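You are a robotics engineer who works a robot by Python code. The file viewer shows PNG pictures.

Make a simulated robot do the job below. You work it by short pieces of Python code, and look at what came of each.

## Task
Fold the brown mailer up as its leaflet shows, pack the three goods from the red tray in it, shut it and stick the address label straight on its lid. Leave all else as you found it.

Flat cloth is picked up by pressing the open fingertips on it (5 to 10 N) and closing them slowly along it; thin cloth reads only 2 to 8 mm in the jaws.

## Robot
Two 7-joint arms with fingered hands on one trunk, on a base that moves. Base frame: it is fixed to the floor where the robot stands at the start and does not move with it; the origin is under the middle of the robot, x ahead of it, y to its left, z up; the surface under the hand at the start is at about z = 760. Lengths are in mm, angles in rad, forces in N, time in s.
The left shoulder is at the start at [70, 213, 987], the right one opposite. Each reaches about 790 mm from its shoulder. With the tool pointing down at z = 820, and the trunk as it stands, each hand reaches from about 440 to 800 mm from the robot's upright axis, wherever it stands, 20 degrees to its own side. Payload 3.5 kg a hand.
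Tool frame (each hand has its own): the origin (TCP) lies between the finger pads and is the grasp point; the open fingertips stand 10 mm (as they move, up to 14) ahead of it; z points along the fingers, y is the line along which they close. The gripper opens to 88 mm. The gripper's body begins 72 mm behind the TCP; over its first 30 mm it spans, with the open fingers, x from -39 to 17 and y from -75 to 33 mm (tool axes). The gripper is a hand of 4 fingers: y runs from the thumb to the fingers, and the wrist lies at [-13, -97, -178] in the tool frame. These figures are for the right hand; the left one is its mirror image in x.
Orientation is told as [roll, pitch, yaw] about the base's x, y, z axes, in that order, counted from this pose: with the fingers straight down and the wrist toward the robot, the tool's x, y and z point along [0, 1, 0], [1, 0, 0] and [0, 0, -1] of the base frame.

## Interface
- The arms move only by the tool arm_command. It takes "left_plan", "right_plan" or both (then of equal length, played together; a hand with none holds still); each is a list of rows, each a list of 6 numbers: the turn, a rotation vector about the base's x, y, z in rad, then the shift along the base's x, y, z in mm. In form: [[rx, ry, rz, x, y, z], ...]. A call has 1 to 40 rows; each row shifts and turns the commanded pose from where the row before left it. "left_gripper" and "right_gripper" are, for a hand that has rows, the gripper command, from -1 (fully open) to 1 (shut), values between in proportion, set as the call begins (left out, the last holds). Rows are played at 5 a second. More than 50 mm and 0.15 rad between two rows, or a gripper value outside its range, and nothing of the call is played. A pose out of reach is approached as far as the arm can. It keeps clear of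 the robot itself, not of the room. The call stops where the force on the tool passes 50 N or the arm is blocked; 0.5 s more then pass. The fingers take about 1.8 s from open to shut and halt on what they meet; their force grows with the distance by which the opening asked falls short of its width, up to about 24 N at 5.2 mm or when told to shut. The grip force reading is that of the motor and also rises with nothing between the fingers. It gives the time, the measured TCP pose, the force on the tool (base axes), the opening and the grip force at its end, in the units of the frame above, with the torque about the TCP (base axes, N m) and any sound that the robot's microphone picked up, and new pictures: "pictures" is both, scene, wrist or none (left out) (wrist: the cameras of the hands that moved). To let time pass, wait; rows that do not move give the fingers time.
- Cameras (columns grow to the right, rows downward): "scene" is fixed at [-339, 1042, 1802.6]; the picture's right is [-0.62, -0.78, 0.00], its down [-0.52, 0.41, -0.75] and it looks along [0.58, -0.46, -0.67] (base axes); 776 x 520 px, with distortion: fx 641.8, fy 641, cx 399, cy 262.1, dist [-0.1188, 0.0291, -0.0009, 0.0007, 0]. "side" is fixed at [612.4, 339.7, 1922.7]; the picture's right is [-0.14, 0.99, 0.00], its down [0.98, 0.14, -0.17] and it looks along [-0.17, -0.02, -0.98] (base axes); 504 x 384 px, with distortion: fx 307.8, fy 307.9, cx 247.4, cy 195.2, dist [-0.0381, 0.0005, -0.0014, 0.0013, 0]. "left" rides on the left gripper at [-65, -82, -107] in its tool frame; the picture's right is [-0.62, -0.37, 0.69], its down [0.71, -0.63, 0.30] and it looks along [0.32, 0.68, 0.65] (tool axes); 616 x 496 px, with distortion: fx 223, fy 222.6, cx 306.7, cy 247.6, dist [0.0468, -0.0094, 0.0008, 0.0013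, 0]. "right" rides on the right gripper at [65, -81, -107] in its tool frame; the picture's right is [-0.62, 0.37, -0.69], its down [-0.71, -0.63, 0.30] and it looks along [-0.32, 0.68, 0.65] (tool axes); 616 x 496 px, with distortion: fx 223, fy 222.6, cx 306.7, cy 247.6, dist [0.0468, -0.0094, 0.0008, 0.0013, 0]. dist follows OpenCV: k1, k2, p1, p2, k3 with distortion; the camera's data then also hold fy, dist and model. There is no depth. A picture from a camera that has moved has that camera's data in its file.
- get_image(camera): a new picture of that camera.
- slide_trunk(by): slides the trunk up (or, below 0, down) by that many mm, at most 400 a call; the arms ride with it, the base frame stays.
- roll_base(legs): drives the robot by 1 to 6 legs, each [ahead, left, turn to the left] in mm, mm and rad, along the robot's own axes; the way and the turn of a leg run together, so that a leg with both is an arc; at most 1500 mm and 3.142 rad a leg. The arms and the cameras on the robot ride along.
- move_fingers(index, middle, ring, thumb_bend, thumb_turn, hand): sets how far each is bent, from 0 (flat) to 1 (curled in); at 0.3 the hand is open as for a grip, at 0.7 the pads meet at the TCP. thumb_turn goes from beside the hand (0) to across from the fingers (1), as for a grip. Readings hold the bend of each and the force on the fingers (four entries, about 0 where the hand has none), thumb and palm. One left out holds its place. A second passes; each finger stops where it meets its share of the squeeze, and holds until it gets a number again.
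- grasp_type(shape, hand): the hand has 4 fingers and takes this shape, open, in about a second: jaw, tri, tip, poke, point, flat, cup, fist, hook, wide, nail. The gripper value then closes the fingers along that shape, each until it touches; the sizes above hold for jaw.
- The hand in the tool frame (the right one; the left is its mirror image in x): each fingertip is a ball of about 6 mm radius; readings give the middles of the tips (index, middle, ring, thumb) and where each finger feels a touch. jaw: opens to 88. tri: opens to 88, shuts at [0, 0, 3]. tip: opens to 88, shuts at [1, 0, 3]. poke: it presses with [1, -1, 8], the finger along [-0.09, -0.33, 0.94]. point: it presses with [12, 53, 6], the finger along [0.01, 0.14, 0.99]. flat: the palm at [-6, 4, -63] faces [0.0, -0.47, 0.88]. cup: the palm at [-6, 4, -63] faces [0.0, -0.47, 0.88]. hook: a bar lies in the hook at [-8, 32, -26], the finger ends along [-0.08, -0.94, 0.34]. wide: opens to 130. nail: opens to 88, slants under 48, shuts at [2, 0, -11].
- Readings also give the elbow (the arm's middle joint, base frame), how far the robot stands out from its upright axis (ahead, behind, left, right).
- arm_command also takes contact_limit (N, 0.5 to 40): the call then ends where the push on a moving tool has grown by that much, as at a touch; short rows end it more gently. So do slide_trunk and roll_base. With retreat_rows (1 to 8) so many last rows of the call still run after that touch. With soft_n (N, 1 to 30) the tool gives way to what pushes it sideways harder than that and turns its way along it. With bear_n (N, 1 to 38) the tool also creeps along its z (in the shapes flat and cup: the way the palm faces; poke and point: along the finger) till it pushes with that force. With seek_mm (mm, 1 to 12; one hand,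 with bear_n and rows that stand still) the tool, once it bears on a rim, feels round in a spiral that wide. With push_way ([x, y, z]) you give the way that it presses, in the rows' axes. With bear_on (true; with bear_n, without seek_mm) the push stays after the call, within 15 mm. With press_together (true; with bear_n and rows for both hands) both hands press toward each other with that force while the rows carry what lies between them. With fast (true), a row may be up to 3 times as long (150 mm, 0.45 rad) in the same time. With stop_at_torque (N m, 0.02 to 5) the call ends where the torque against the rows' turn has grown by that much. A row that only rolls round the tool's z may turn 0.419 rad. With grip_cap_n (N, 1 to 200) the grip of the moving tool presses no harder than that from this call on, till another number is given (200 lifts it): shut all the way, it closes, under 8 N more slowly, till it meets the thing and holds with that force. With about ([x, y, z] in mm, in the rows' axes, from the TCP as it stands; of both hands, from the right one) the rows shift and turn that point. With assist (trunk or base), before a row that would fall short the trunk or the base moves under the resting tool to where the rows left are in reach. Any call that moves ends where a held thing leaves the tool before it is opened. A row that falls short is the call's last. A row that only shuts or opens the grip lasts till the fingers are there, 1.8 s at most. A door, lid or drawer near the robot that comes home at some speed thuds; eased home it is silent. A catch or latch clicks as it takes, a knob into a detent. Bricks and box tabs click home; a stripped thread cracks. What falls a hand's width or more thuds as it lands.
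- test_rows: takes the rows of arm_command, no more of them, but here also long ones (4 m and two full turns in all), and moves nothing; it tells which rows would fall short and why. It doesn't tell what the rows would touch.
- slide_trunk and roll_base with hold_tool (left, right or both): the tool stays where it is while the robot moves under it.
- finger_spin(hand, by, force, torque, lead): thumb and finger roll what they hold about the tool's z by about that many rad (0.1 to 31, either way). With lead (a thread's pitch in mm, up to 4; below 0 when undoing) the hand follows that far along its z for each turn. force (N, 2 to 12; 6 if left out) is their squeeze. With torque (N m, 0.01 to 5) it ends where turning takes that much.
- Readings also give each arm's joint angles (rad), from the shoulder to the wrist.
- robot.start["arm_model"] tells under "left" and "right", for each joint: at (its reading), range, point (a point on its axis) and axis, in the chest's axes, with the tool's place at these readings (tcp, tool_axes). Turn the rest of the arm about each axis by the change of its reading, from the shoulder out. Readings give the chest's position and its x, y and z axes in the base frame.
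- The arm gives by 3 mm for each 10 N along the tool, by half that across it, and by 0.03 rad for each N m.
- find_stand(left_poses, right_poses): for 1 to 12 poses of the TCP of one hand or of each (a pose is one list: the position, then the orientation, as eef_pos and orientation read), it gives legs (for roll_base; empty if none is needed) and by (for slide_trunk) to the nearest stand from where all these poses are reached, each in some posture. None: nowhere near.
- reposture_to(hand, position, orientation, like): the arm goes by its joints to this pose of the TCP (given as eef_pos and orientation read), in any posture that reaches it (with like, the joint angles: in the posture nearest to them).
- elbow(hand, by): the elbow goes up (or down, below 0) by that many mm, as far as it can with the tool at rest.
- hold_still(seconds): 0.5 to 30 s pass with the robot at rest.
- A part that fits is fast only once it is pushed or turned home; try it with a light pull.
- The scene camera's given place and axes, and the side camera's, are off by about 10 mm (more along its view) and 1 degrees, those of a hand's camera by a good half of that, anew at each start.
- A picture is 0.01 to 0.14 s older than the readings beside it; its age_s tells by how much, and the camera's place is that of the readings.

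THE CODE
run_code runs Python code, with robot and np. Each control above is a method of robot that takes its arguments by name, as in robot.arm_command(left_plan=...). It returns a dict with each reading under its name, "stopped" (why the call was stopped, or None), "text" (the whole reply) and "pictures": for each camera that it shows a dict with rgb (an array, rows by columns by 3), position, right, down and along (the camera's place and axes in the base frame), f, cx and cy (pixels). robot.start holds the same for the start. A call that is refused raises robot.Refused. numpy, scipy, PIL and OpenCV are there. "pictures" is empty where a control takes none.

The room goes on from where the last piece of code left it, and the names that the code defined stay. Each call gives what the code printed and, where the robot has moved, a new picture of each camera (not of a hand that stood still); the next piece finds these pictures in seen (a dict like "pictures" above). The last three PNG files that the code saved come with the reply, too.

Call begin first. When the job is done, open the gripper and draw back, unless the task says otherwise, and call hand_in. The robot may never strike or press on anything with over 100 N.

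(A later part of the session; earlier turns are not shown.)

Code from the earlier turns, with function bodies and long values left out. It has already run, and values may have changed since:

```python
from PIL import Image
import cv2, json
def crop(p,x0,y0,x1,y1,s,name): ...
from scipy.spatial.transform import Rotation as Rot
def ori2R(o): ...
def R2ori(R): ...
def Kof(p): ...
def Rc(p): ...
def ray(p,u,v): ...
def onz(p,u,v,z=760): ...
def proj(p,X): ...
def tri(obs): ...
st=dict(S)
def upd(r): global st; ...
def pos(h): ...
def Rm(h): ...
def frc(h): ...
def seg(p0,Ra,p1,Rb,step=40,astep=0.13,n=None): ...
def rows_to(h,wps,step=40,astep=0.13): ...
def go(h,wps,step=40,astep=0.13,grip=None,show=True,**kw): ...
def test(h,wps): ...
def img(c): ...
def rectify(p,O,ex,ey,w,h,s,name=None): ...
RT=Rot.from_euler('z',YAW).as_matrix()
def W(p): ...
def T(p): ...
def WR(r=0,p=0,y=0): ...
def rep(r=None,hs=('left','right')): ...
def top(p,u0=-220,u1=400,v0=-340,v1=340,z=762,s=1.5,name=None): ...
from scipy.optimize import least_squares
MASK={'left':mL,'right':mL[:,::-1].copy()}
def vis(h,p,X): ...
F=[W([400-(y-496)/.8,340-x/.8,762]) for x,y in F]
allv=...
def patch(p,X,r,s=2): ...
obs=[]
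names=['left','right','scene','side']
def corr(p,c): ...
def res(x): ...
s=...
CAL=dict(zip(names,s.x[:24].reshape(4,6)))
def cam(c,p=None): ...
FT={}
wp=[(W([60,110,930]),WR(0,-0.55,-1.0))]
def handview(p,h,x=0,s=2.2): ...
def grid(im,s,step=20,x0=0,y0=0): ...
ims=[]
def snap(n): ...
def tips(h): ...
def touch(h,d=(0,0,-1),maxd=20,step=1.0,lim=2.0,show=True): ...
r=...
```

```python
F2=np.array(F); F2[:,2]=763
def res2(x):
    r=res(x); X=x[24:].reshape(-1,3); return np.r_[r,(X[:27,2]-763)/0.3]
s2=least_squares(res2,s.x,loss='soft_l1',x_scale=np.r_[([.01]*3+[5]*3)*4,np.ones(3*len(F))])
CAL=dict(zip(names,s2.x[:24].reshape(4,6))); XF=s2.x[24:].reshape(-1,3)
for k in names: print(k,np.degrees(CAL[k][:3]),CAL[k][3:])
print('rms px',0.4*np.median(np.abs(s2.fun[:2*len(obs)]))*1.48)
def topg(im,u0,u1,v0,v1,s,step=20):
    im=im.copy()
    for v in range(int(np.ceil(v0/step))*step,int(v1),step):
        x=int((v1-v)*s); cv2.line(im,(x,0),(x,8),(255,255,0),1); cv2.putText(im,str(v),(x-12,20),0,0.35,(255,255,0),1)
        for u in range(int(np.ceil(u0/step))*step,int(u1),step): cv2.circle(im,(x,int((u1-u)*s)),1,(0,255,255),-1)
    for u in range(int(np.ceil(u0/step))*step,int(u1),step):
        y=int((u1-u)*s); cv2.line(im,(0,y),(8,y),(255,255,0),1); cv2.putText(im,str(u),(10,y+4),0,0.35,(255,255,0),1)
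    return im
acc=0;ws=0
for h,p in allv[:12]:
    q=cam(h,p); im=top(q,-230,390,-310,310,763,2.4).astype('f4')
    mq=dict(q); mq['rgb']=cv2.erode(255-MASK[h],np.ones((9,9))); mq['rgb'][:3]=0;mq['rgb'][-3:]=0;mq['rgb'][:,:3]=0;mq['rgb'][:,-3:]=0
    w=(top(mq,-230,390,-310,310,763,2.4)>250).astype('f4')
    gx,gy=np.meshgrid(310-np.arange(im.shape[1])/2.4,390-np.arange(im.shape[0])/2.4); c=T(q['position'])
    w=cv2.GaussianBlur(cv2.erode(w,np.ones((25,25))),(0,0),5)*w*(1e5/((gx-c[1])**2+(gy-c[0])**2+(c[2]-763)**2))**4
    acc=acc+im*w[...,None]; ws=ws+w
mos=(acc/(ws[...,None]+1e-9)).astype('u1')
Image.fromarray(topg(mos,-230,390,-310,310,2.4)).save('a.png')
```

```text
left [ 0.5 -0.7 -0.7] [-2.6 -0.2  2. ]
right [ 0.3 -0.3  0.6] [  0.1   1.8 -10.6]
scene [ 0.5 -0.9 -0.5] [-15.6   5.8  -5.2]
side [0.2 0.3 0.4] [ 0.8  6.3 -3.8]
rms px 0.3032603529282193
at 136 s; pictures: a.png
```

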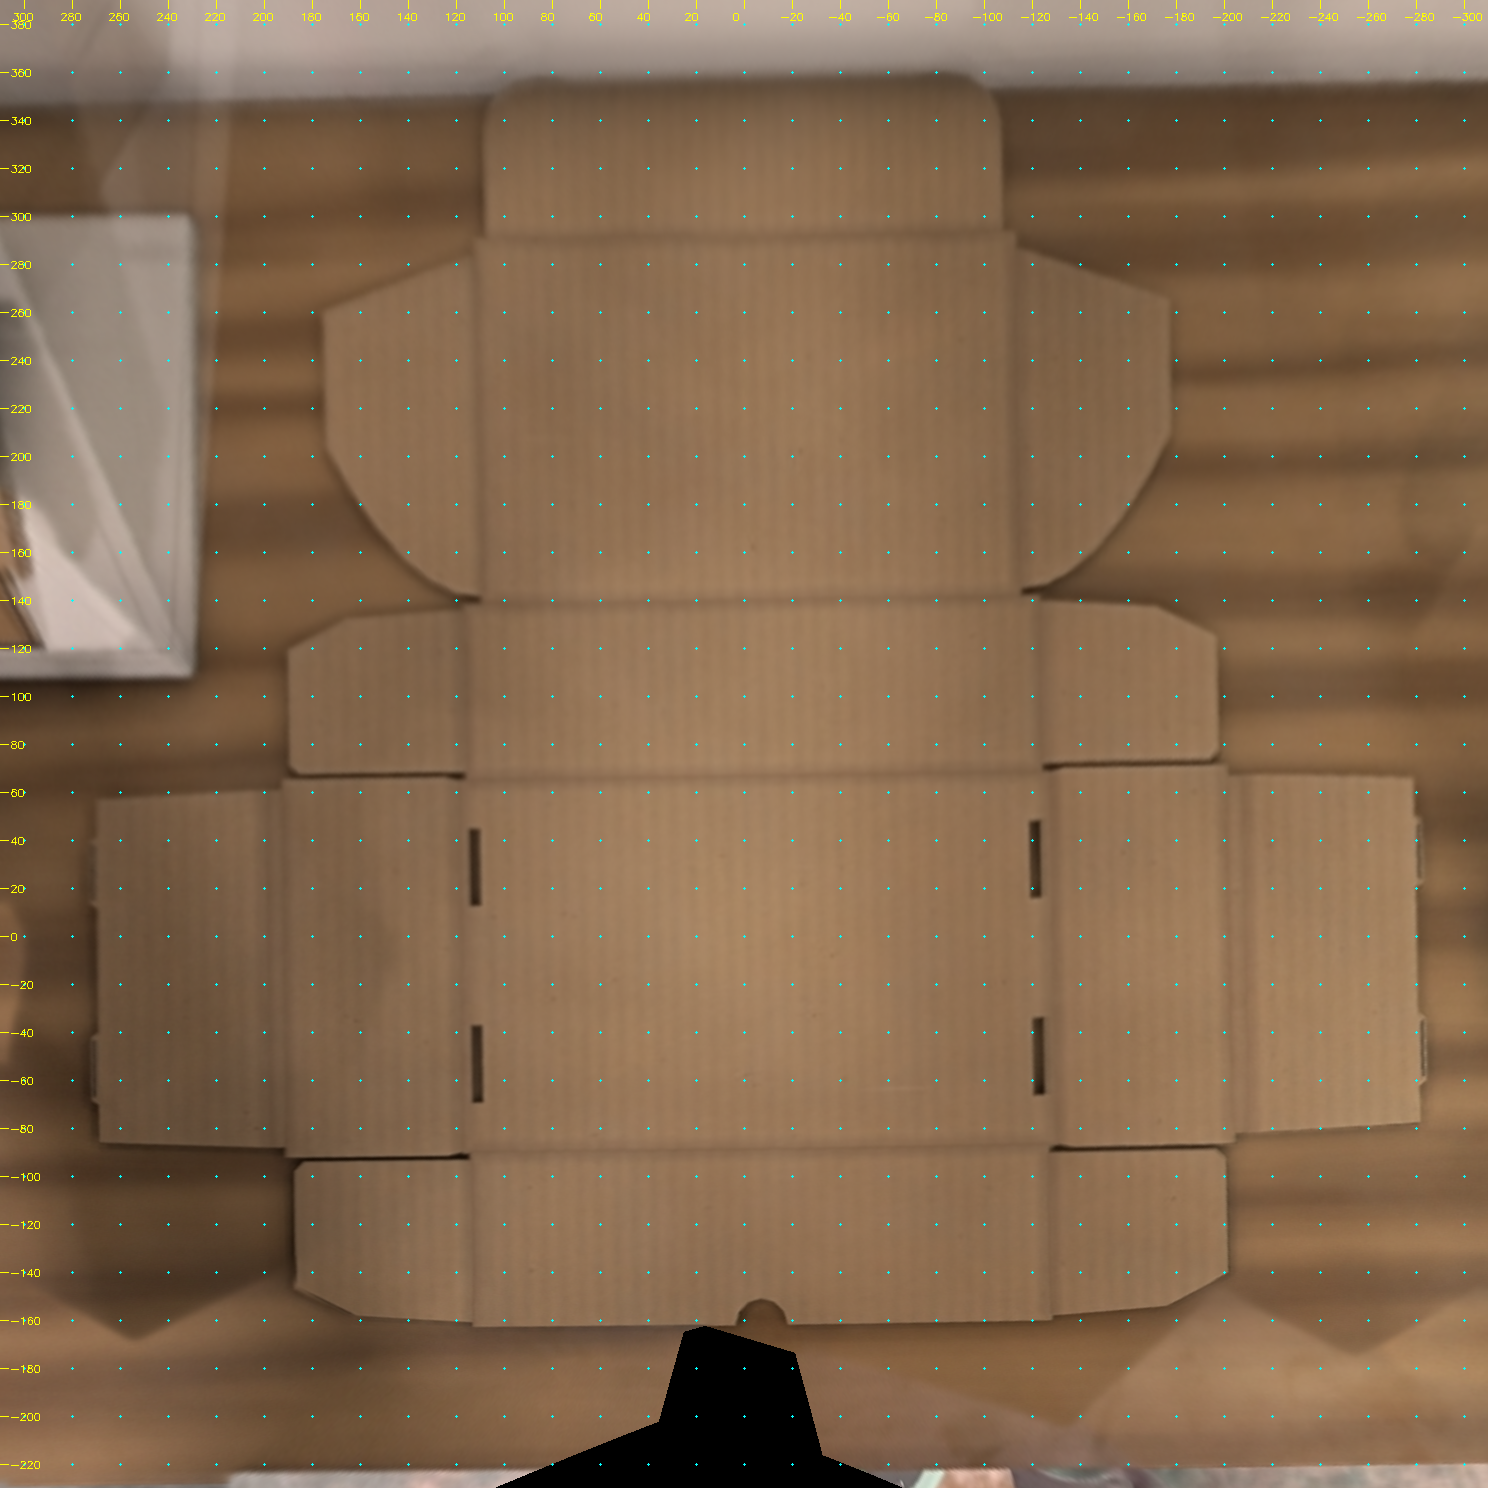

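```python
TO=W([-11,-5.2,0]); YAW=0.194; RT=Rot.from_euler('z',YAW).as_matrix()
Z0=761.5
def Rx(a): return Rot.from_euler('x',a,degrees=True).as_matrix()
def Ry(a): return Rot.from_euler('y',a,degrees=True).as_matrix()
def Rz(a): return Rot.from_euler('z',a,degrees=True).as_matrix()
A=dict(f=0,b=0,lid=0,tk=0,efL=0,efR=0,ebL=0,ebR=0,sL=0,sR=0,iL=0,iR=0,dL=0,dR=0)
def panels(A):
    P={}; fr={}
    def add(n,par,o,R,pts):
        o0,R0_=fr[par] if par else (np.array([0,0,Z0]),np.eye(3)); fr[n]=(o0+R0_@np.array(o,float),R0_@R)
        P[n]=fr[n][0]+np.array([[x,y,0] for x,y in pts],float)@fr[n][1].T
    add('base',None,(0,0,0),np.eye(3),[(-78,-122.5),(78,-122.5),(78,122.5),(-78,122.5)])
    add('f','base',(-78,0,0),Ry(A['f']),[(0,-120),(-72.5,-120),(-72.5,120),(0,120)])
    add('b','base',(78,0,0),Ry(-A['b']),[(0,-120),(73,-120),(73,120),(0,120)])
    add('lid','b',(73,0,0),Ry(-A['lid']),[(0,-112),(152,-112),(152,112),(0,112)])
    add('tk','lid',(152,0,0),Ry(-A['tk']),[(0,-108),(50,-108),(66,-92),(66,92),(50,108),(0,108)])
    for n,s in (('L',1),('R',-1)):
        add('ef'+n,'f',(0,s*120,0),Rx(s*A['ef'+n]),[(-2,0),(-2,s*74),(-54,s*74),(-67,s*48),(-70,0)])
        add('eb'+n,'b',(0,s*120,0),Rx(s*A['eb'+n]),[(2,0),(2,s*74),(54,s*74),(67,s*48),(70,0)])
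        add('s'+n,'base',(0,s*122.5,0),Rx(s*A['s'+n]),[(-78,0),(-78,s*74.5),(78,s*74.5),(78,0)])
        add('br'+n,'s'+n,(0,s*74.5,0),Rx(s*A['i'+n]/2),[(-75,0),(-75,s*7),(75,s*7),(75,0)])
        add('i'+n,'br'+n,(0,s*7,0),Rx(s*A['i'+n]/2),[(-75,0),(-71,s*71),(71,s*71),(75,0)])
        add('d'+n,'lid',(0,s*112,0),Rx(s*A['d'+n]),[(3,0),(10,s*21),(35,s*46),(65,s*64),(123,s*64),(146,0)])
    return P
def overlay(p,A,s=1.5,only=None,box=None,col=(0,255,0)):
    im=cv2.resize(p['rgb'],None,fx=s,fy=s,interpolation=cv2.INTER_CUBIC)
    for n,Q in panels(A).items():
        if only and n not in only: continue
        for a,b in zip(Q,np.roll(Q,-1,0)):
            X=np.array([W(a+(b-a)*t) for t in np.linspace(0,1,14)]); c=(X-p['position'])@Rc(p).T
            ok=(c[:,2]>10)&((c[:,0]**2+c[:,1]**2)<4*c[:,2]**2)
            if ok.sum()>1:
                uv=(proj(p,X[ok])+.5)*s-.5; cv2.polylines(im,[np.round(uv*8).astype('i4')],False,col,1,cv2.LINE_AA,3)
    if box: im=im[int(box[1]*s):int(box[3]*s),int(box[0]*s):int(box[2]*s)]
    return im
def save(n,*ims):
    h=max(i.shape[0] for i in ims); Image.fromarray(np.hstack([np.pad(i,((0,h-i.shape[0]),(0,0),(0,0))) for i in ims])).save(n)
go('right',[(W([-135,-55,830]),WR(0,0,0))])
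upd(robot.grasp_type(shape='nail',hand='right')); upd(robot.arm_command(right_plan=[[0]*6],right_gripper=0.5)); upd(robot.hold_still(seconds=1))
print(st['right_fingertips'])
upd(robot.move_fingers(hand='right',index=0.05)); upd(robot.hold_still(seconds=1.5)); print(st['right_fingertips'])
go('left',[(W([45,60,850]),WR(0,0,-0.9))],grip=1)
upd(robot.hold_still(seconds=1)); print(st['left_fingertips'])
go('left',[(W([45,60,778]),WR(0,0,-0.9))])
r=upd(robot.arm_command(left_plan=[[0]*6]*8,bear_n=8,bear_on=True)); rep(r); print(st['left_fingertips'],st.get('left_touch'))
save('a.png',overlay(cam('right'),A),overlay(cam('left'),A))
```

```text
right pT [-133.7  -55.   830.3] oT [-0.003, -0.007, 0.0] FT [0.1 0.3 0.5] w 0.1 ff [0.0, 0.1, 0.0, 0.1, 0.0, 0.0]
[[2.4, 17.3, -10.9], [-7.4, -3.4, -39.3], [-20.9, -6.2, -45.6], [1.8, -18.6, -12.6]]
[[8.1, 68.4, -10.5], [-7.4, -3.4, -39.3], [-20.9, -6.2, -45.6], [1.8, -18.6, -12.6]]
left pT [ 44.9  57.3 848.4] oT [0.001, -0.003, -0.897] FT [-0.4  0.3  0.2] w 45.0 ff [0.0, 0.1, 0.0, 0.1, 0.1, 0.1]
[[-5.3, 11.0, 4.3], [9.4, 12.0, 3.6], [22.8, 11.5, 0.0], [0.4, -15.9, 4.1]]
left pT [ 44.   60.2 780.4] oT [0.0, -0.002, -0.899] FT [0.7 0.1 0.2] w 0.0 ff [0.1, 0.0, 0.0, 0.1, 0.0, 0.0]
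left pT [ 45.4  59.3 771.4] oT [0.006, -0.007, -0.898] FT [-0.2  0.2  7.5] w 0.0 ff [0.0, 0.0, 0.1, 0.1, 0.1, 0.1]
right pT [-133.6  -55.4  830.3] oT [-0.003, -0.007, 0.0] FT [-0.5 -0.   0. ] w 79.6 ff [0.1, 0.1, 0.0, 0.1, 0.0, 0.0]
[[-5.8, -2.1, 1.4], [5.3, 2.1, 1.8], [23.3, 2.1, 0.3], [1.2, 0.2, -0.1]] None
at 149 s; pictures: scene, right, left, side, a.png
```

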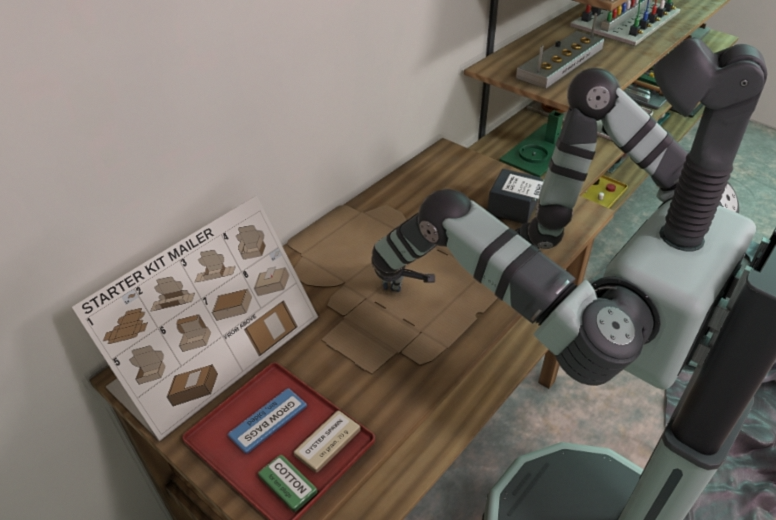

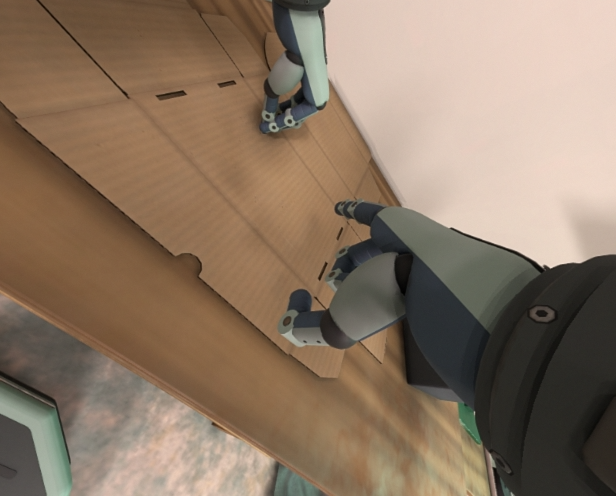

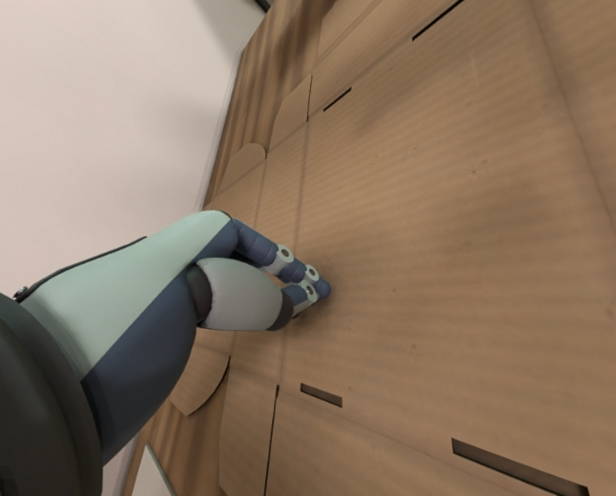

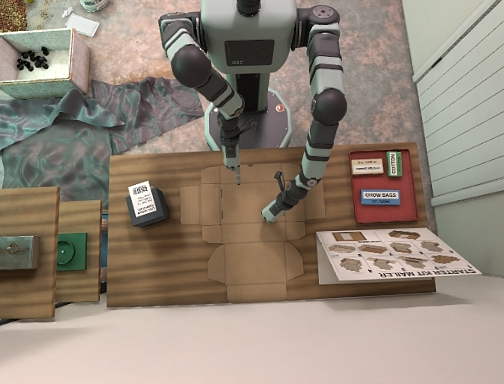

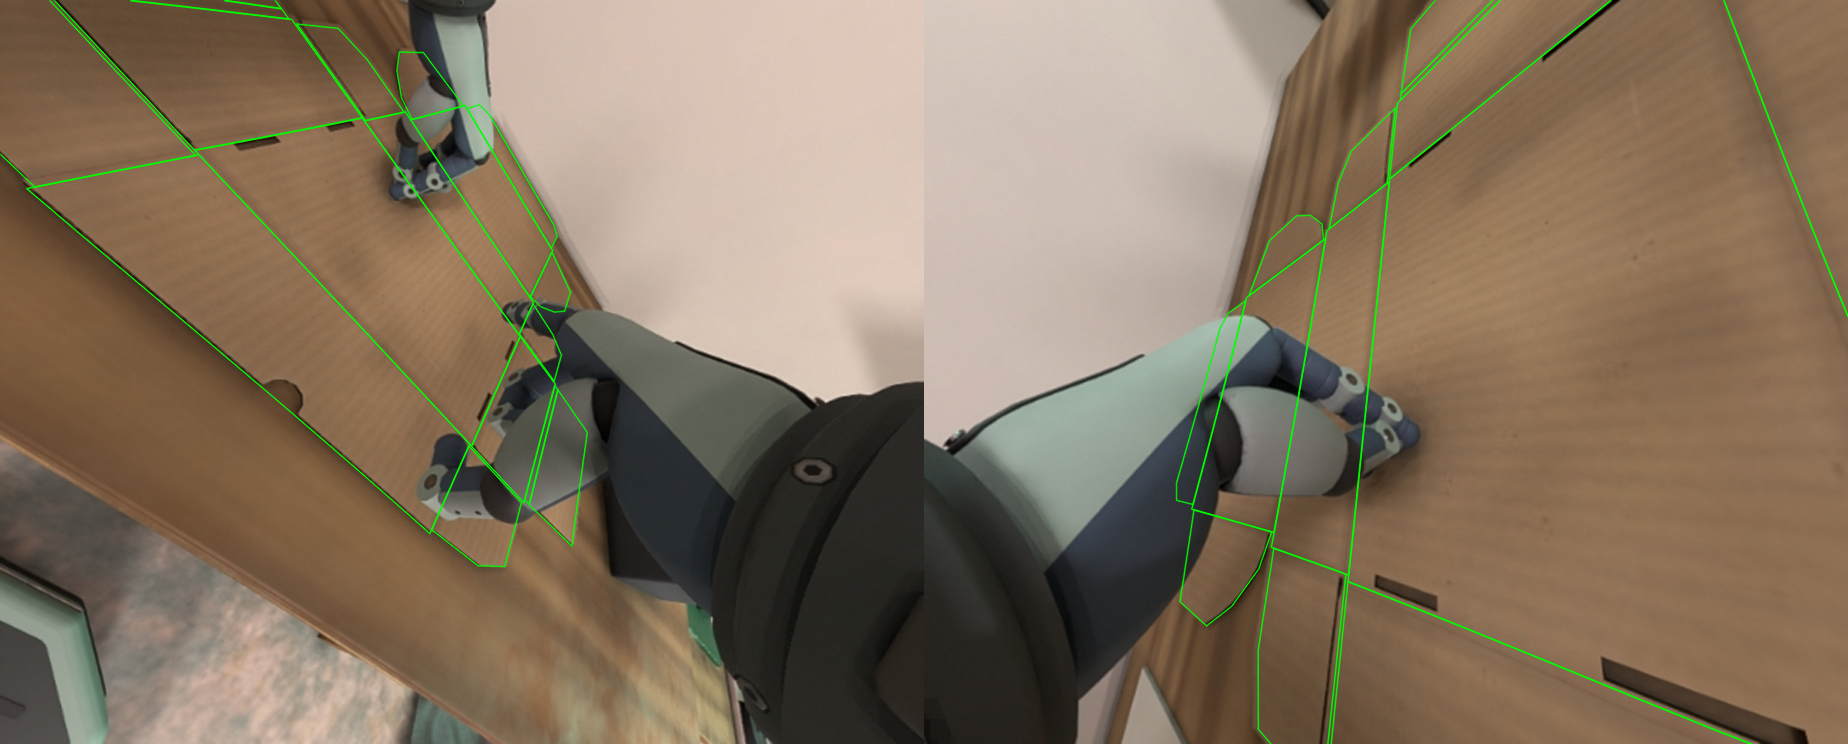

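```python
upd(robot.move_fingers(hand='right',index=0.0)); upd(robot.hold_still(seconds=1.0)); print(st['right_fingertips'])
def tipgo(h,i,p,R=None):
    R=Rm(h) if R is None else R
    return (W(p)-R@np.array(st[h+'_fingertips'][i]),R)
R=WR(0,-0.03,0)
go('right',[tipgo('right',3,[-168,-55,790],R),tipgo('right',3,[-168,-55,774],R)])
r=touch('right',maxd=12,step=0.6,lim=2); print(tips('right'),r.get('right_touch'))
r=upd(robot.hold_still(seconds=0.5)); print(tips('right')[3],r.get('right_touch'),r['right_mean force'])
p1=cam('right')
for k in range(5):
    r=upd(robot.arm_command(right_plan=[[0,0,0,*(RT@[1.5,0,0])]]*3,contact_limit=5))
    print(tips('right')[3],RT.T@frc('right'),st['right_finger forces'],r.get('right_touch'),r['stopped'])
    if r['stopped']: break
p2=cam('right')
save('a.png',overlay(p1,A,4,only=['f'],box=(200,220,400,420)),overlay(p2,A,4,only=['f'],box=(200,220,400,420)))
```

```text
[[9.9, 80.7, -21.1], [-7.4, -3.4, -39.3], [-20.9, -6.2, -45.6], [1.4, -18.2, -13.0]]
right pT [-150.8  -57.8  760.5] oT [-0.001, -0.026, 0.001] FT [ 0.2 -0.1  0.6] w 84.5 ff [0.0, 0.0, 0.1, 0.0, 0.0, 0.1]
STOPPED: stopped in row 15 (right hand): the force on the tool changed by as much as was asked; the commanded pose now lies on the row's line, as far along as the tool got
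right pT [-152.4  -56.   755.6] oT [0.001, -0.025, 0.003] FT [ 0.1 -0.1  1.1] w 84.4 ff [0.0, 0.0, 0.0, 0.0, 1.3, 0.1]
[[ -72.3  -45.9  778.7]
 [-156.8  -63.4  794.8]
 [-159.7  -77.   801. ]
 [-170.5  -53.9  767.4]] [None, None, None, [0.9, -18.5, -4.2]]
[-170.2  -53.8  767.4] [None, None, None, [1.9, -18.2, -4.8]] [-0.49, -0.24, 1.09]
[-164.6  -55.6  765.5] [-1.1 -0.3  3.7] [0.0, 0.1, 0.1, 0.1, 3.8, 0.0] [None, None, None, [2.1, -18.5, -5.8]] None
[-160.8  -54.9  766.4] [-0.5  0.2  3.2] [0.0, 0.0, 0.0, 0.0, 3.3, 0.0] [None, None, None, [1.7, -18.9, -6.0]] None
[-157.2  -55.3  767.6] [-1.4  0.3  3.7] [0.1, 0.0, 0.0, 0.0, 4.4, 0.0] [None, None, None, [3.0, -19.9, -6.1]] None
[-154.   -53.   766.4] [-2.7  0.5  4.5] [0.1, 0.1, 0.1, 0.0, 5.6, 0.0] [None, None, None, [0.3, -19.1, -6.3]] None
[-153.3  -55.7  767. ] [-5.4 -0.5  5.4] [0.0, 0.1, 0.0, 0.0, 8.4, 0.0] [None, None, None, [1.0, -20.1, -6.1]] None
at 161 s; pictures: scene, right, side, a.png
```

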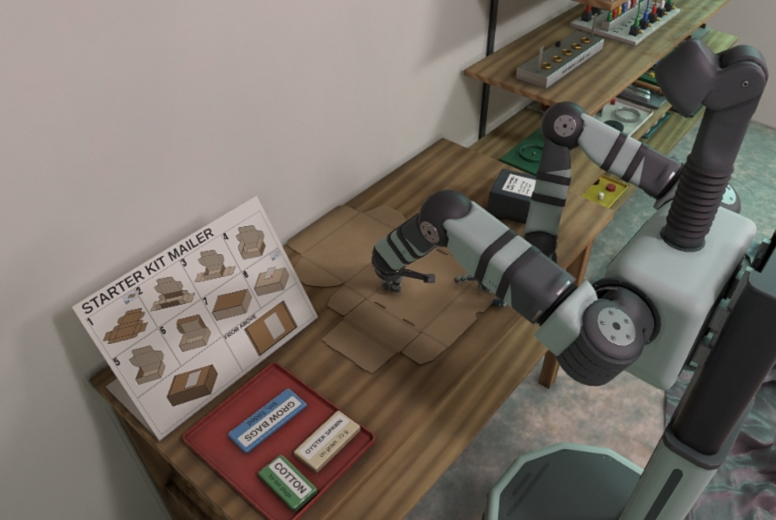

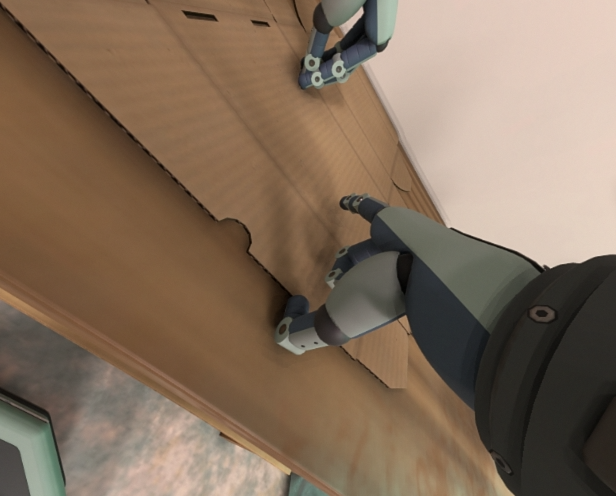

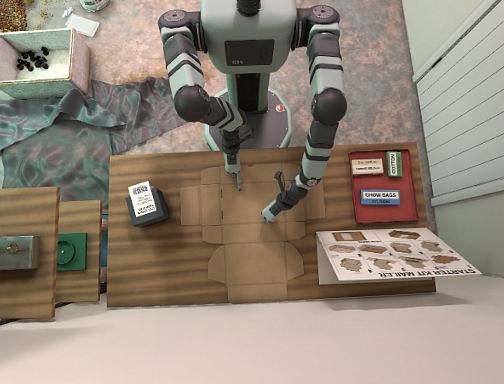

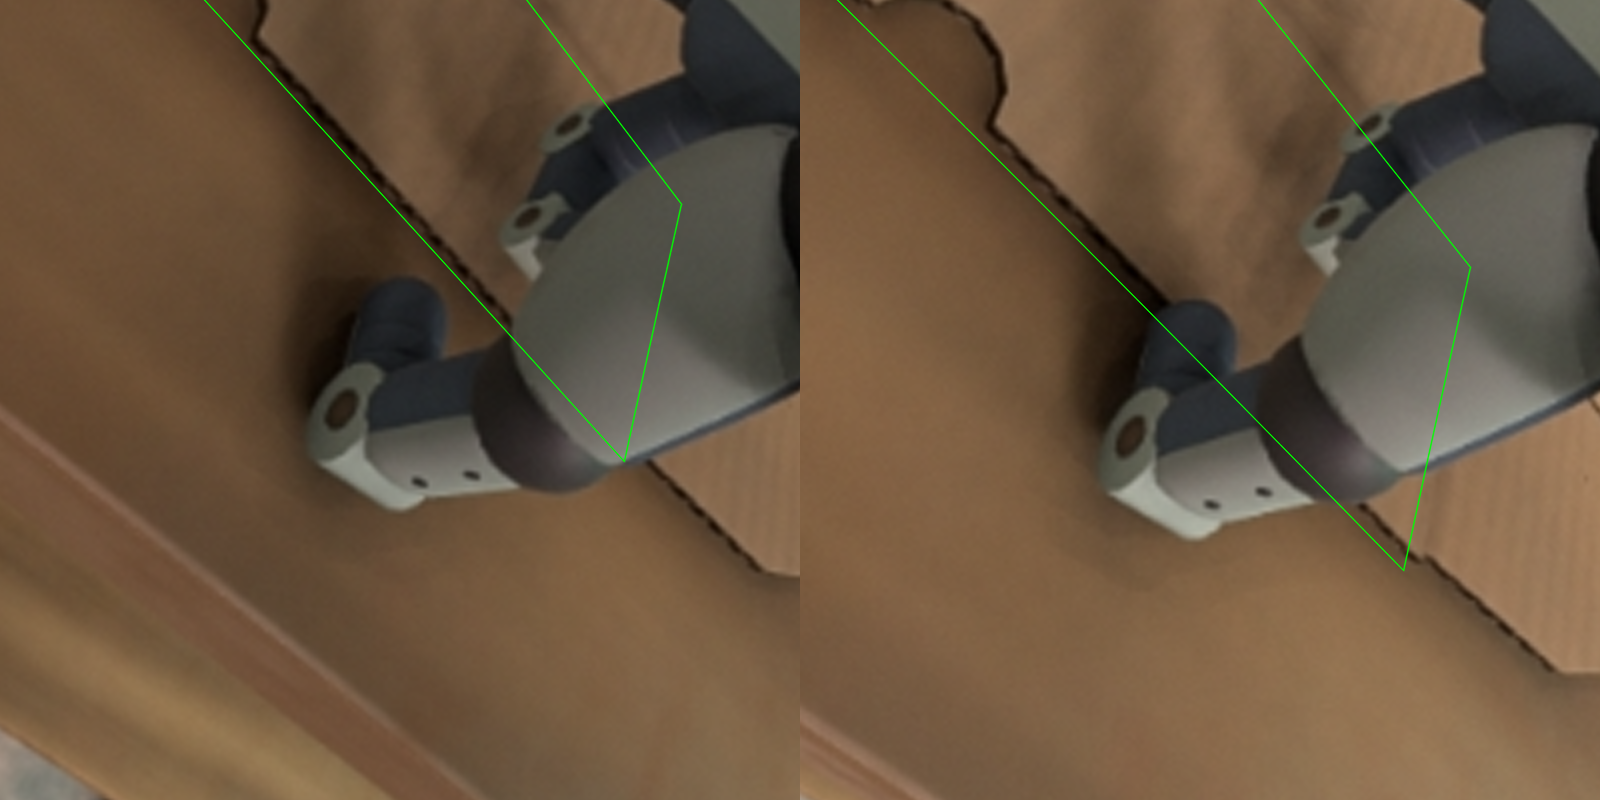

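```python
def step(h,d,n=3,show=True,i=3,**kw):
    r=upd(robot.arm_command(**{h+'_plan':[[0,0,0,*(RT@np.array(d,float)/n)]]*n},**kw))
    if show: print(tips(h)[i],'F',RT.T@frc(h),st[h+'_finger forces'],r.get(h+'_touch'),r['stopped'] or '')
    return r
ims=[]
for d in ([0.5,0,3],[0.7,0,3],[1,0,4],[1.5,0,5]):
    step('right',d); ims.append(overlay(cam('right'),A,2.2,only=['f'],box=(200,200,400,420)))
save('a.png',*ims); rep(None,('left',))
```

```text
[-153.5  -55.7  766.6] F [-3.9 -0.1  0.2] [0.1, 0.1, 0.0, 0.0, 4.4, 0.0] [None, None, None, [-1.2, -17.1, -6.3]] 
[-151.3  -57.   770. ] F [-5.1 -0.9  0.7] [0.0, 0.0, 0.1, 0.0, 4.3, 0.0] [None, None, None, [-0.7, -17.1, -4.2]] 
[-149.9  -55.9  772.3] F [-5.8 -0.4 -1.5] [0.0, 0.0, 0.0, 0.1, 5.7, 0.0] [None, None, None, [-2.3, -17.3, -2.7]] 
[-151.4  -56.4  776.6] F [-6.1 -0.7 -0.6] [0.0, 0.0, 0.1, 0.0, 6.2, 0.0] [None, None, None, [-2.3, -18.3, -3.2]] 
left pT [ 45.7  59.3 771.5] oT [0.012, -0.008, -0.899] FT [ 1.6 -0.   6.4] w 0.0 ff [0.0, 0.1, 0.0, 0.1, 0.0, 0.0]
at 165 s; pictures: scene, right, side, a.png
```

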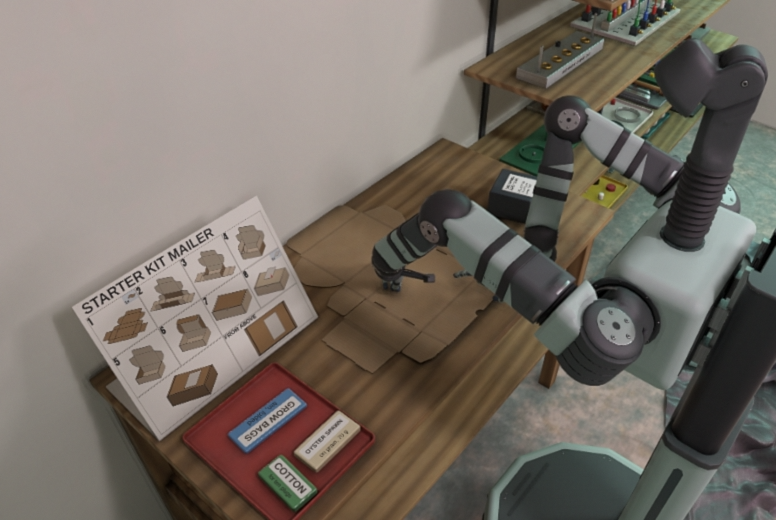

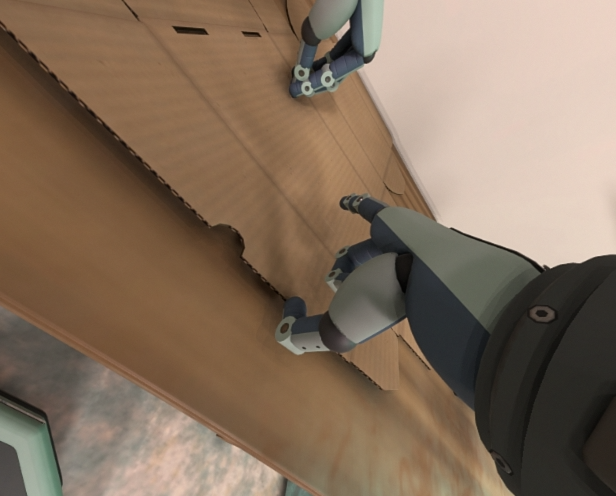

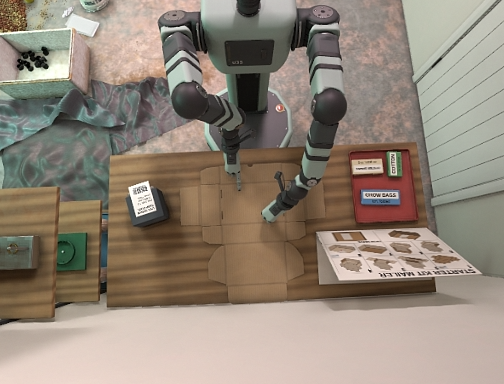

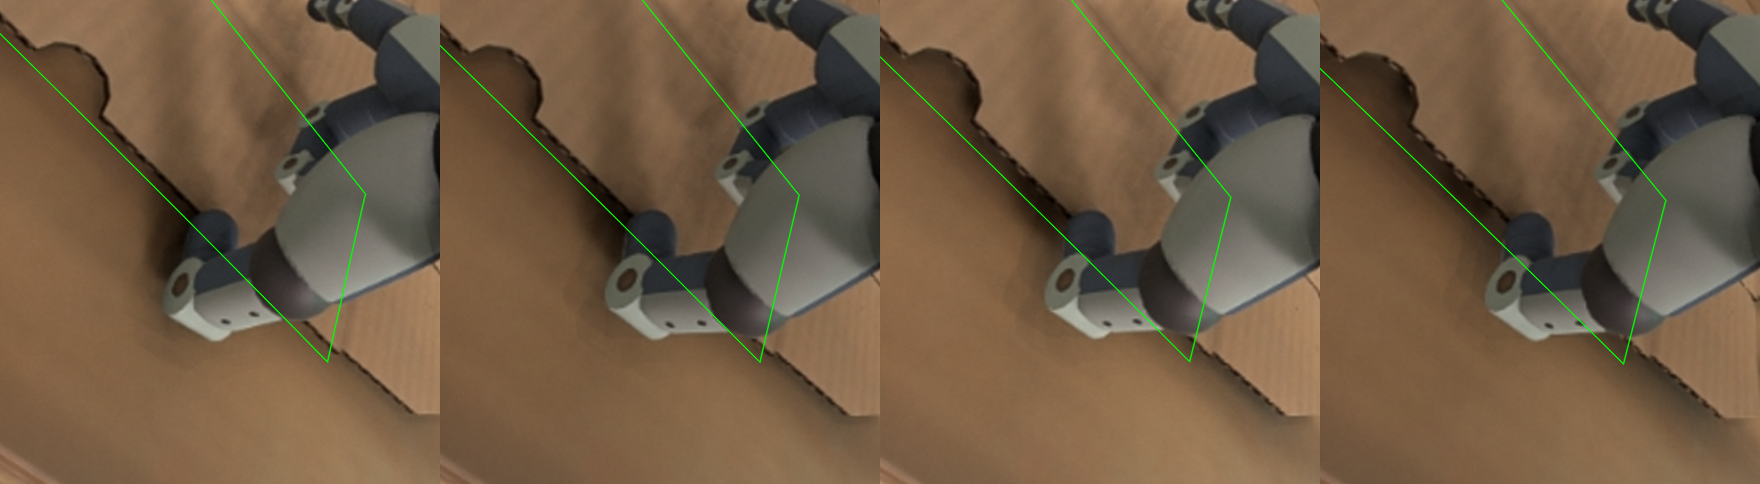

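```python
def arcsteps(h,hinge,r0,r1,a0,a1,n,e,i=3,per=3,show=True,**kw):
    # e: horizontal unit vector from hinge toward flat position
    e=np.array(e,float); prev=r0*(np.cos(np.radians(a0))*e+np.sin(np.radians(a0))*np.array([0,0,1]))
    for k in range(1,n+1):
        a=np.radians(a0+(a1-a0)*k/n); rr=r0+(r1-r0)*k/n; cur=rr*(np.cos(a)*e+np.sin(a)*np.array([0,0,1]))
        r=step(h,cur-prev,per,show,i,**kw); prev=cur
        if r['stopped']: return r
    return r
arcsteps('right',None,77,76,11,41,4,[-1,0,0])
pa=cam('right')
step('right',[-14,0,0]); upd(robot.hold_still(seconds=1)); pb=cam('right')
save('a.png',overlay(pa,dict(A,f=40)),overlay(pb,dict(A,f=20)))
```

```text
[-149.1  -56.   784.9] F [-8.2 -1.2 -2. ] [0.0, 0.1, 0.1, 0.1, 8.8, 0.0] [None, None, None, [-3.0, -20.3, -1.9]] 
[-148.3  -54.9  792.1] F [-12.5  -0.7   0.2] [0.0, 0.0, 0.1, 0.0, 12.1, 0.0] [None, None, None, [-2.0, -22.2, -1.4]] 
[-143.8  -53.9  801. ] F [-13.6   0.4   1.6] [0.0, 0.0, 0.0, 0.0, 13.3, 0.0] [None, None, None, [-2.2, -22.9, 0.0]] 
[-124.9  -55.6  815.1] F [-1.   0.3  0.4] [0.1, 0.0, 0.0, 0.0, 0.0, 0.0] None 
[-138.2  -53.4  815.8] F [-0.1 -0.1  0.7] [0.0, 0.0, 0.1, 0.0, 0.0, 0.0] None
at 171 s; pictures: scene, right, side, a.png
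```

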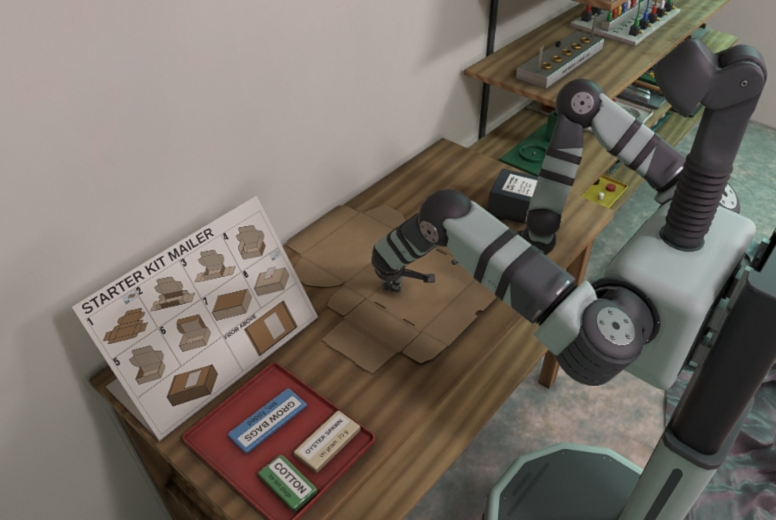

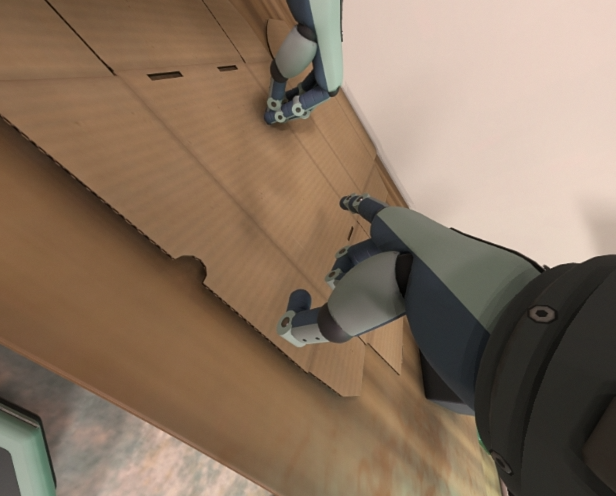

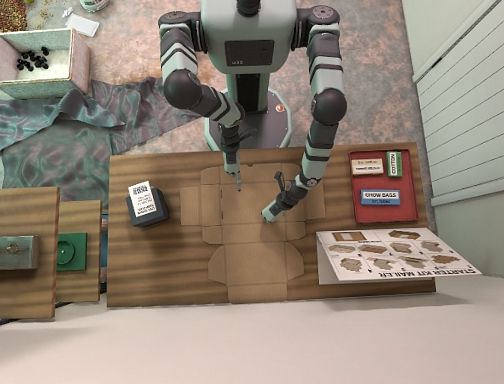

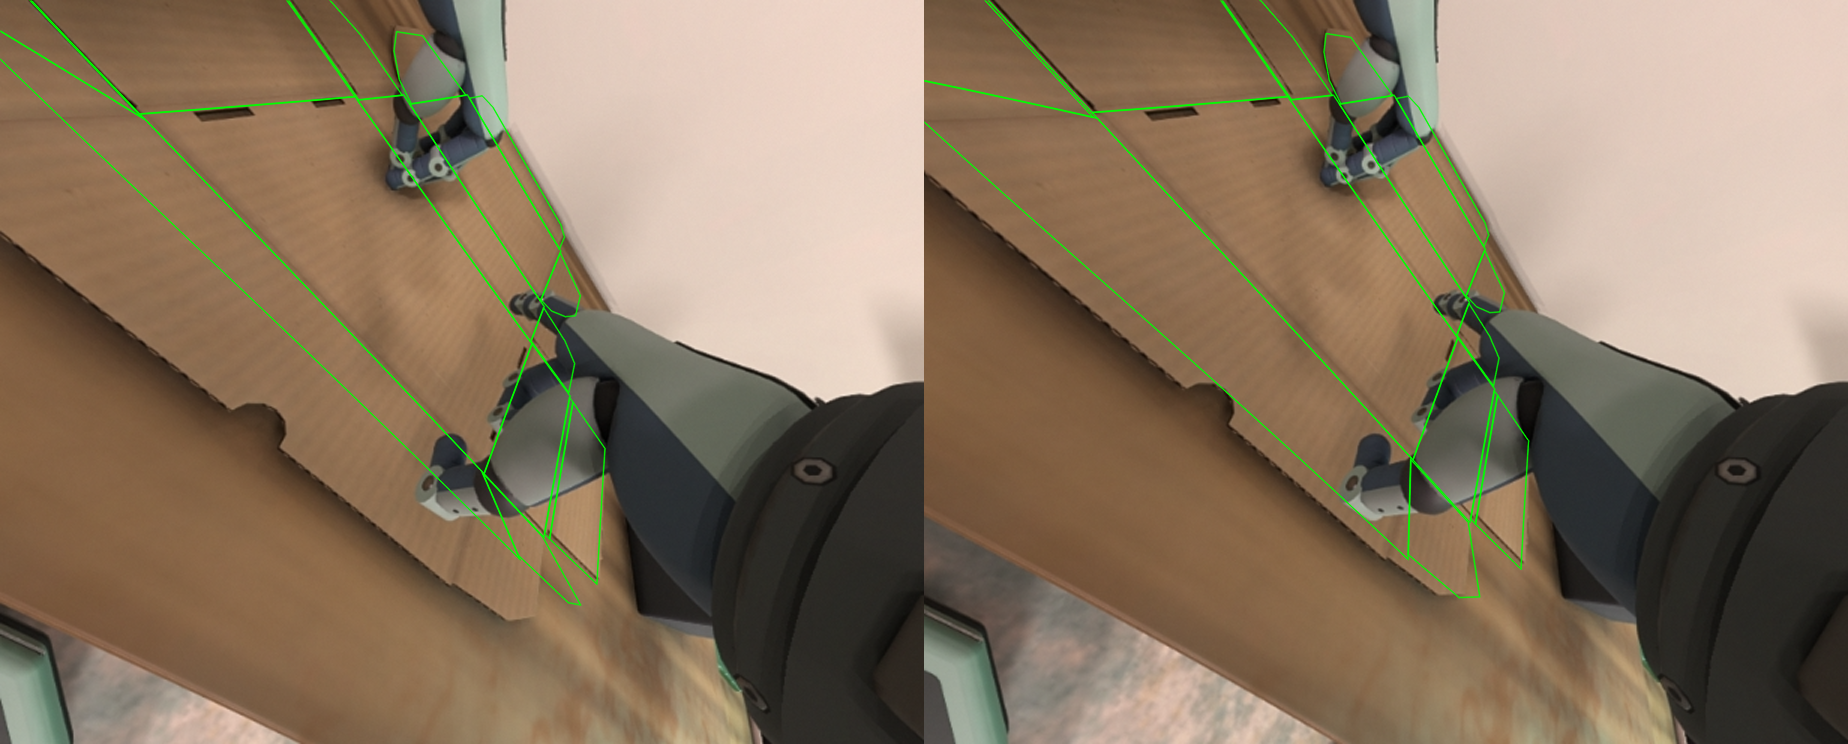

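```python
def multi(p,As,only,s=1.5,box=None):
    cols=[(0,255,0),(255,0,0),(0,128,255),(255,255,0),(255,0,255)]
    out=cv2.resize(p['rgb'],None,fx=s,fy=s,interpolation=cv2.INTER_CUBIC); base=out.copy()
    for a,c in zip(As,cols):
        o=overlay(p,a,s,only,col=c); m=(o!=base).any(2); out[m]=o[m]
    if box: out=out[int(box[1]*s):int(box[3]*s),int(box[0]*s):int(box[2]*s)]
    return out
R=WR(0,-0.03,0)
go('right',[tipgo('right',3,[-170,-55,815],R),tipgo('right',3,[-170,-55,769],R)])
p=cam('right'); print(tips('right')[3])
save('a.png',multi(p,[dict(A,f=a) for a in (0,5,10)],['f'],3,(0,0,420,420)))
```

```text
right pT [-152.5  -59.2  755.7] oT [0.0, -0.026, 0.002] FT [0.5 1.3 0.3] w 83.8 ff [0.1, 0.0, 0.0, 0.0, 0.0, 0.0]
[-169.7  -58.4  766.1]
at 172 s; pictures: scene, right, side, a.png
```

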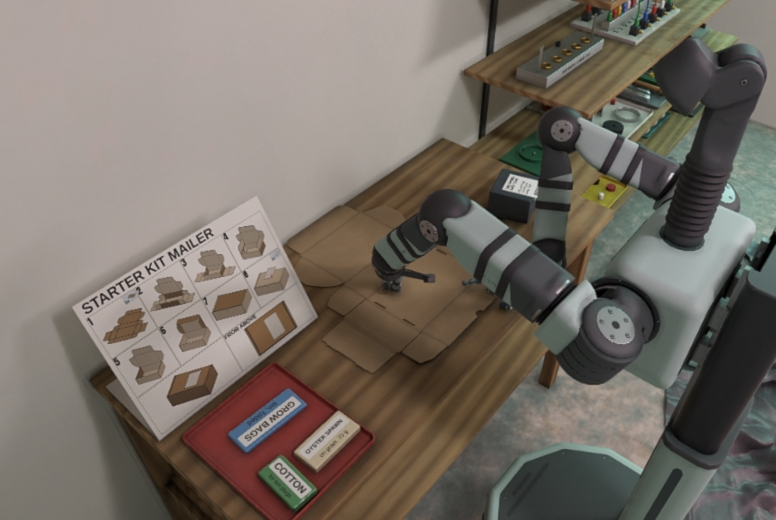

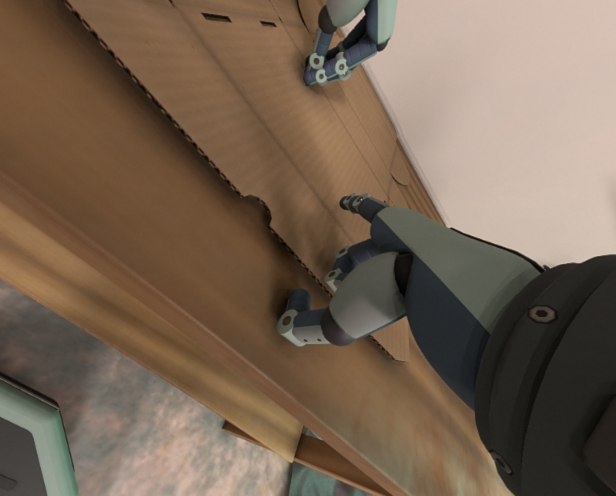

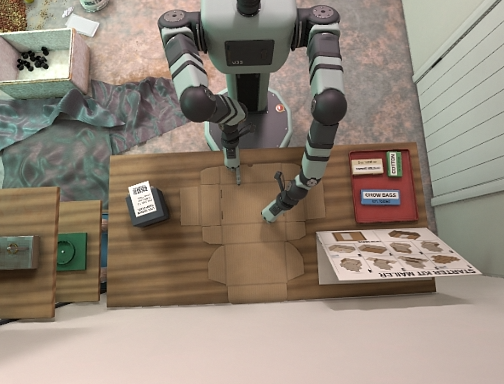

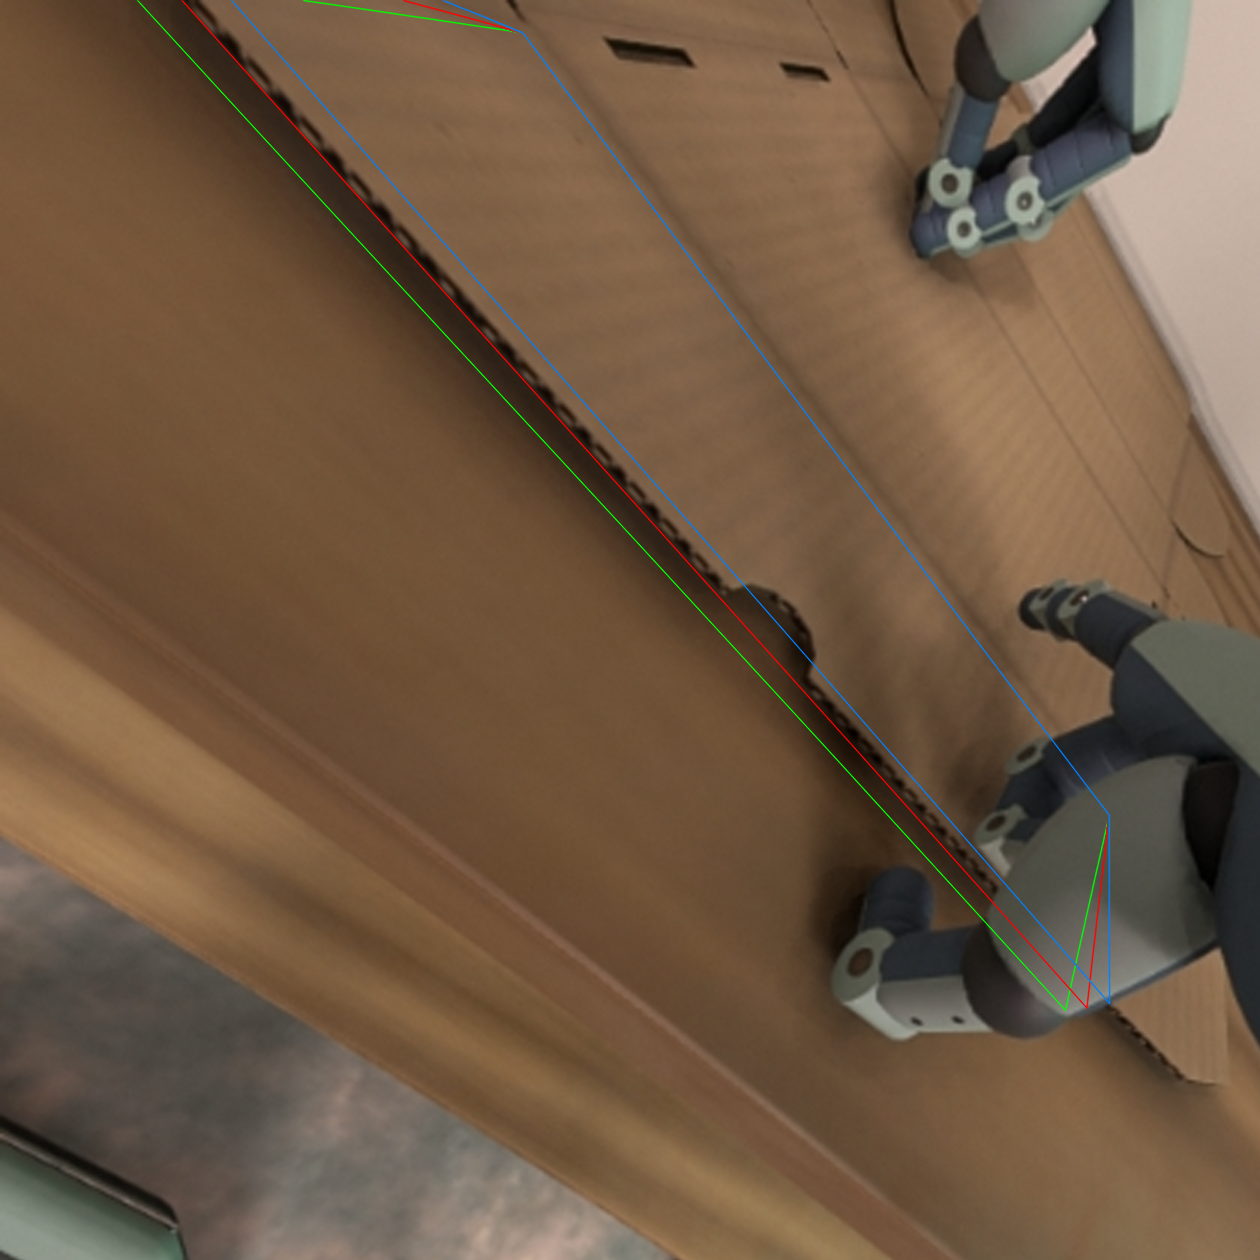

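```python
go('left',[(pos('left')+[0,0,15],None),(W([-5,60,786]),WR(0,0,-1.2)),(W([-5,60,775]),None)])
r=upd(robot.arm_command(left_plan=[[0]*6]*8,bear_n=16,bear_on=True)); rep(r,('left',))
step('right',[8,0,0]); r=touch('right',maxd=5,step=0.5,lim=1.5); print(tips('right')[3])
for k in range(8):
    r=step('right',[3,0,0])
    if (RT.T@frc('right'))[0]<-5: break
save('a.png',multi(cam('right'),[dict(A,f=a) for a in (0,5,10)],['f'],4,(200,200,420,420)))
```

```text
left pT [ -5.2  59.4 774. ] oT [-0.006, 0.006, -1.205] FT [-1.4  0.4  6.1] w 0.0 ff [0.0, 0.0, 0.0, 0.0, 0.0, 0.1]
left pT [ -5.7  58.8 771.2] oT [-0.002, 0.002, -1.206] FT [-4.4 -0.1 15.4] w 0.0 ff [0.1, 0.0, 0.0, 0.0, 0.0, 0.0]
[-162.7  -56.6  767.5] F [ 0.1  0.1 -0.1] [0.0, 0.0, 0.0, 0.0, 0.0, 0.1] None 
STOPPED: stopped in row 5 (right hand): the force on the tool changed by as much as was asked; the commanded pose now lies on the row's line, as far along as the tool got
right pT [-146.1  -58.1  754.7] oT [0.002, -0.026, 0.002] FT [ 1.3 -0.5  0.4] w 84.2 ff [0.1, 0.0, 0.0, 0.0, 0.6, 0.0]
[-163.9  -56.4  765.8]
[-158.9  -56.7  767.7] F [-0.6  0.5  1.4] [0.1, 0.1, 0.0, 0.1, 0.3, 0.1] [None, None, None, [1.3, -18.1, -5.6]] 
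[-157.5  -55.9  767.5] F [ 0.7 -0.1 -0.2] [0.0, 0.0, 0.0, 0.0, 0.1, 0.0] None 
[-154.   -56.7  765.5] F [-0.8 -0.6  1.2] [0.0, 0.0, 0.0, 0.0, 0.7, 0.0] [None, None, None, [2.0, -17.6, -4.7]] 
[-153.4  -56.9  765.7] F [-1.3 -0.6  1.1] [0.0, 0.0, 0.0, 0.0, 2.8, 0.1] [None, None, None, [1.9, -16.2, -7.8]] 
[-150.2  -56.2  765.3] F [-5.5  1.2  3.7] [0.0, 0.0, 0.0, 0.0, 6.8, 0.0] [None, None, None, [1.1, -19.4, -8.5]]
at 182 s; pictures: scene, right, left, side, a.png
```

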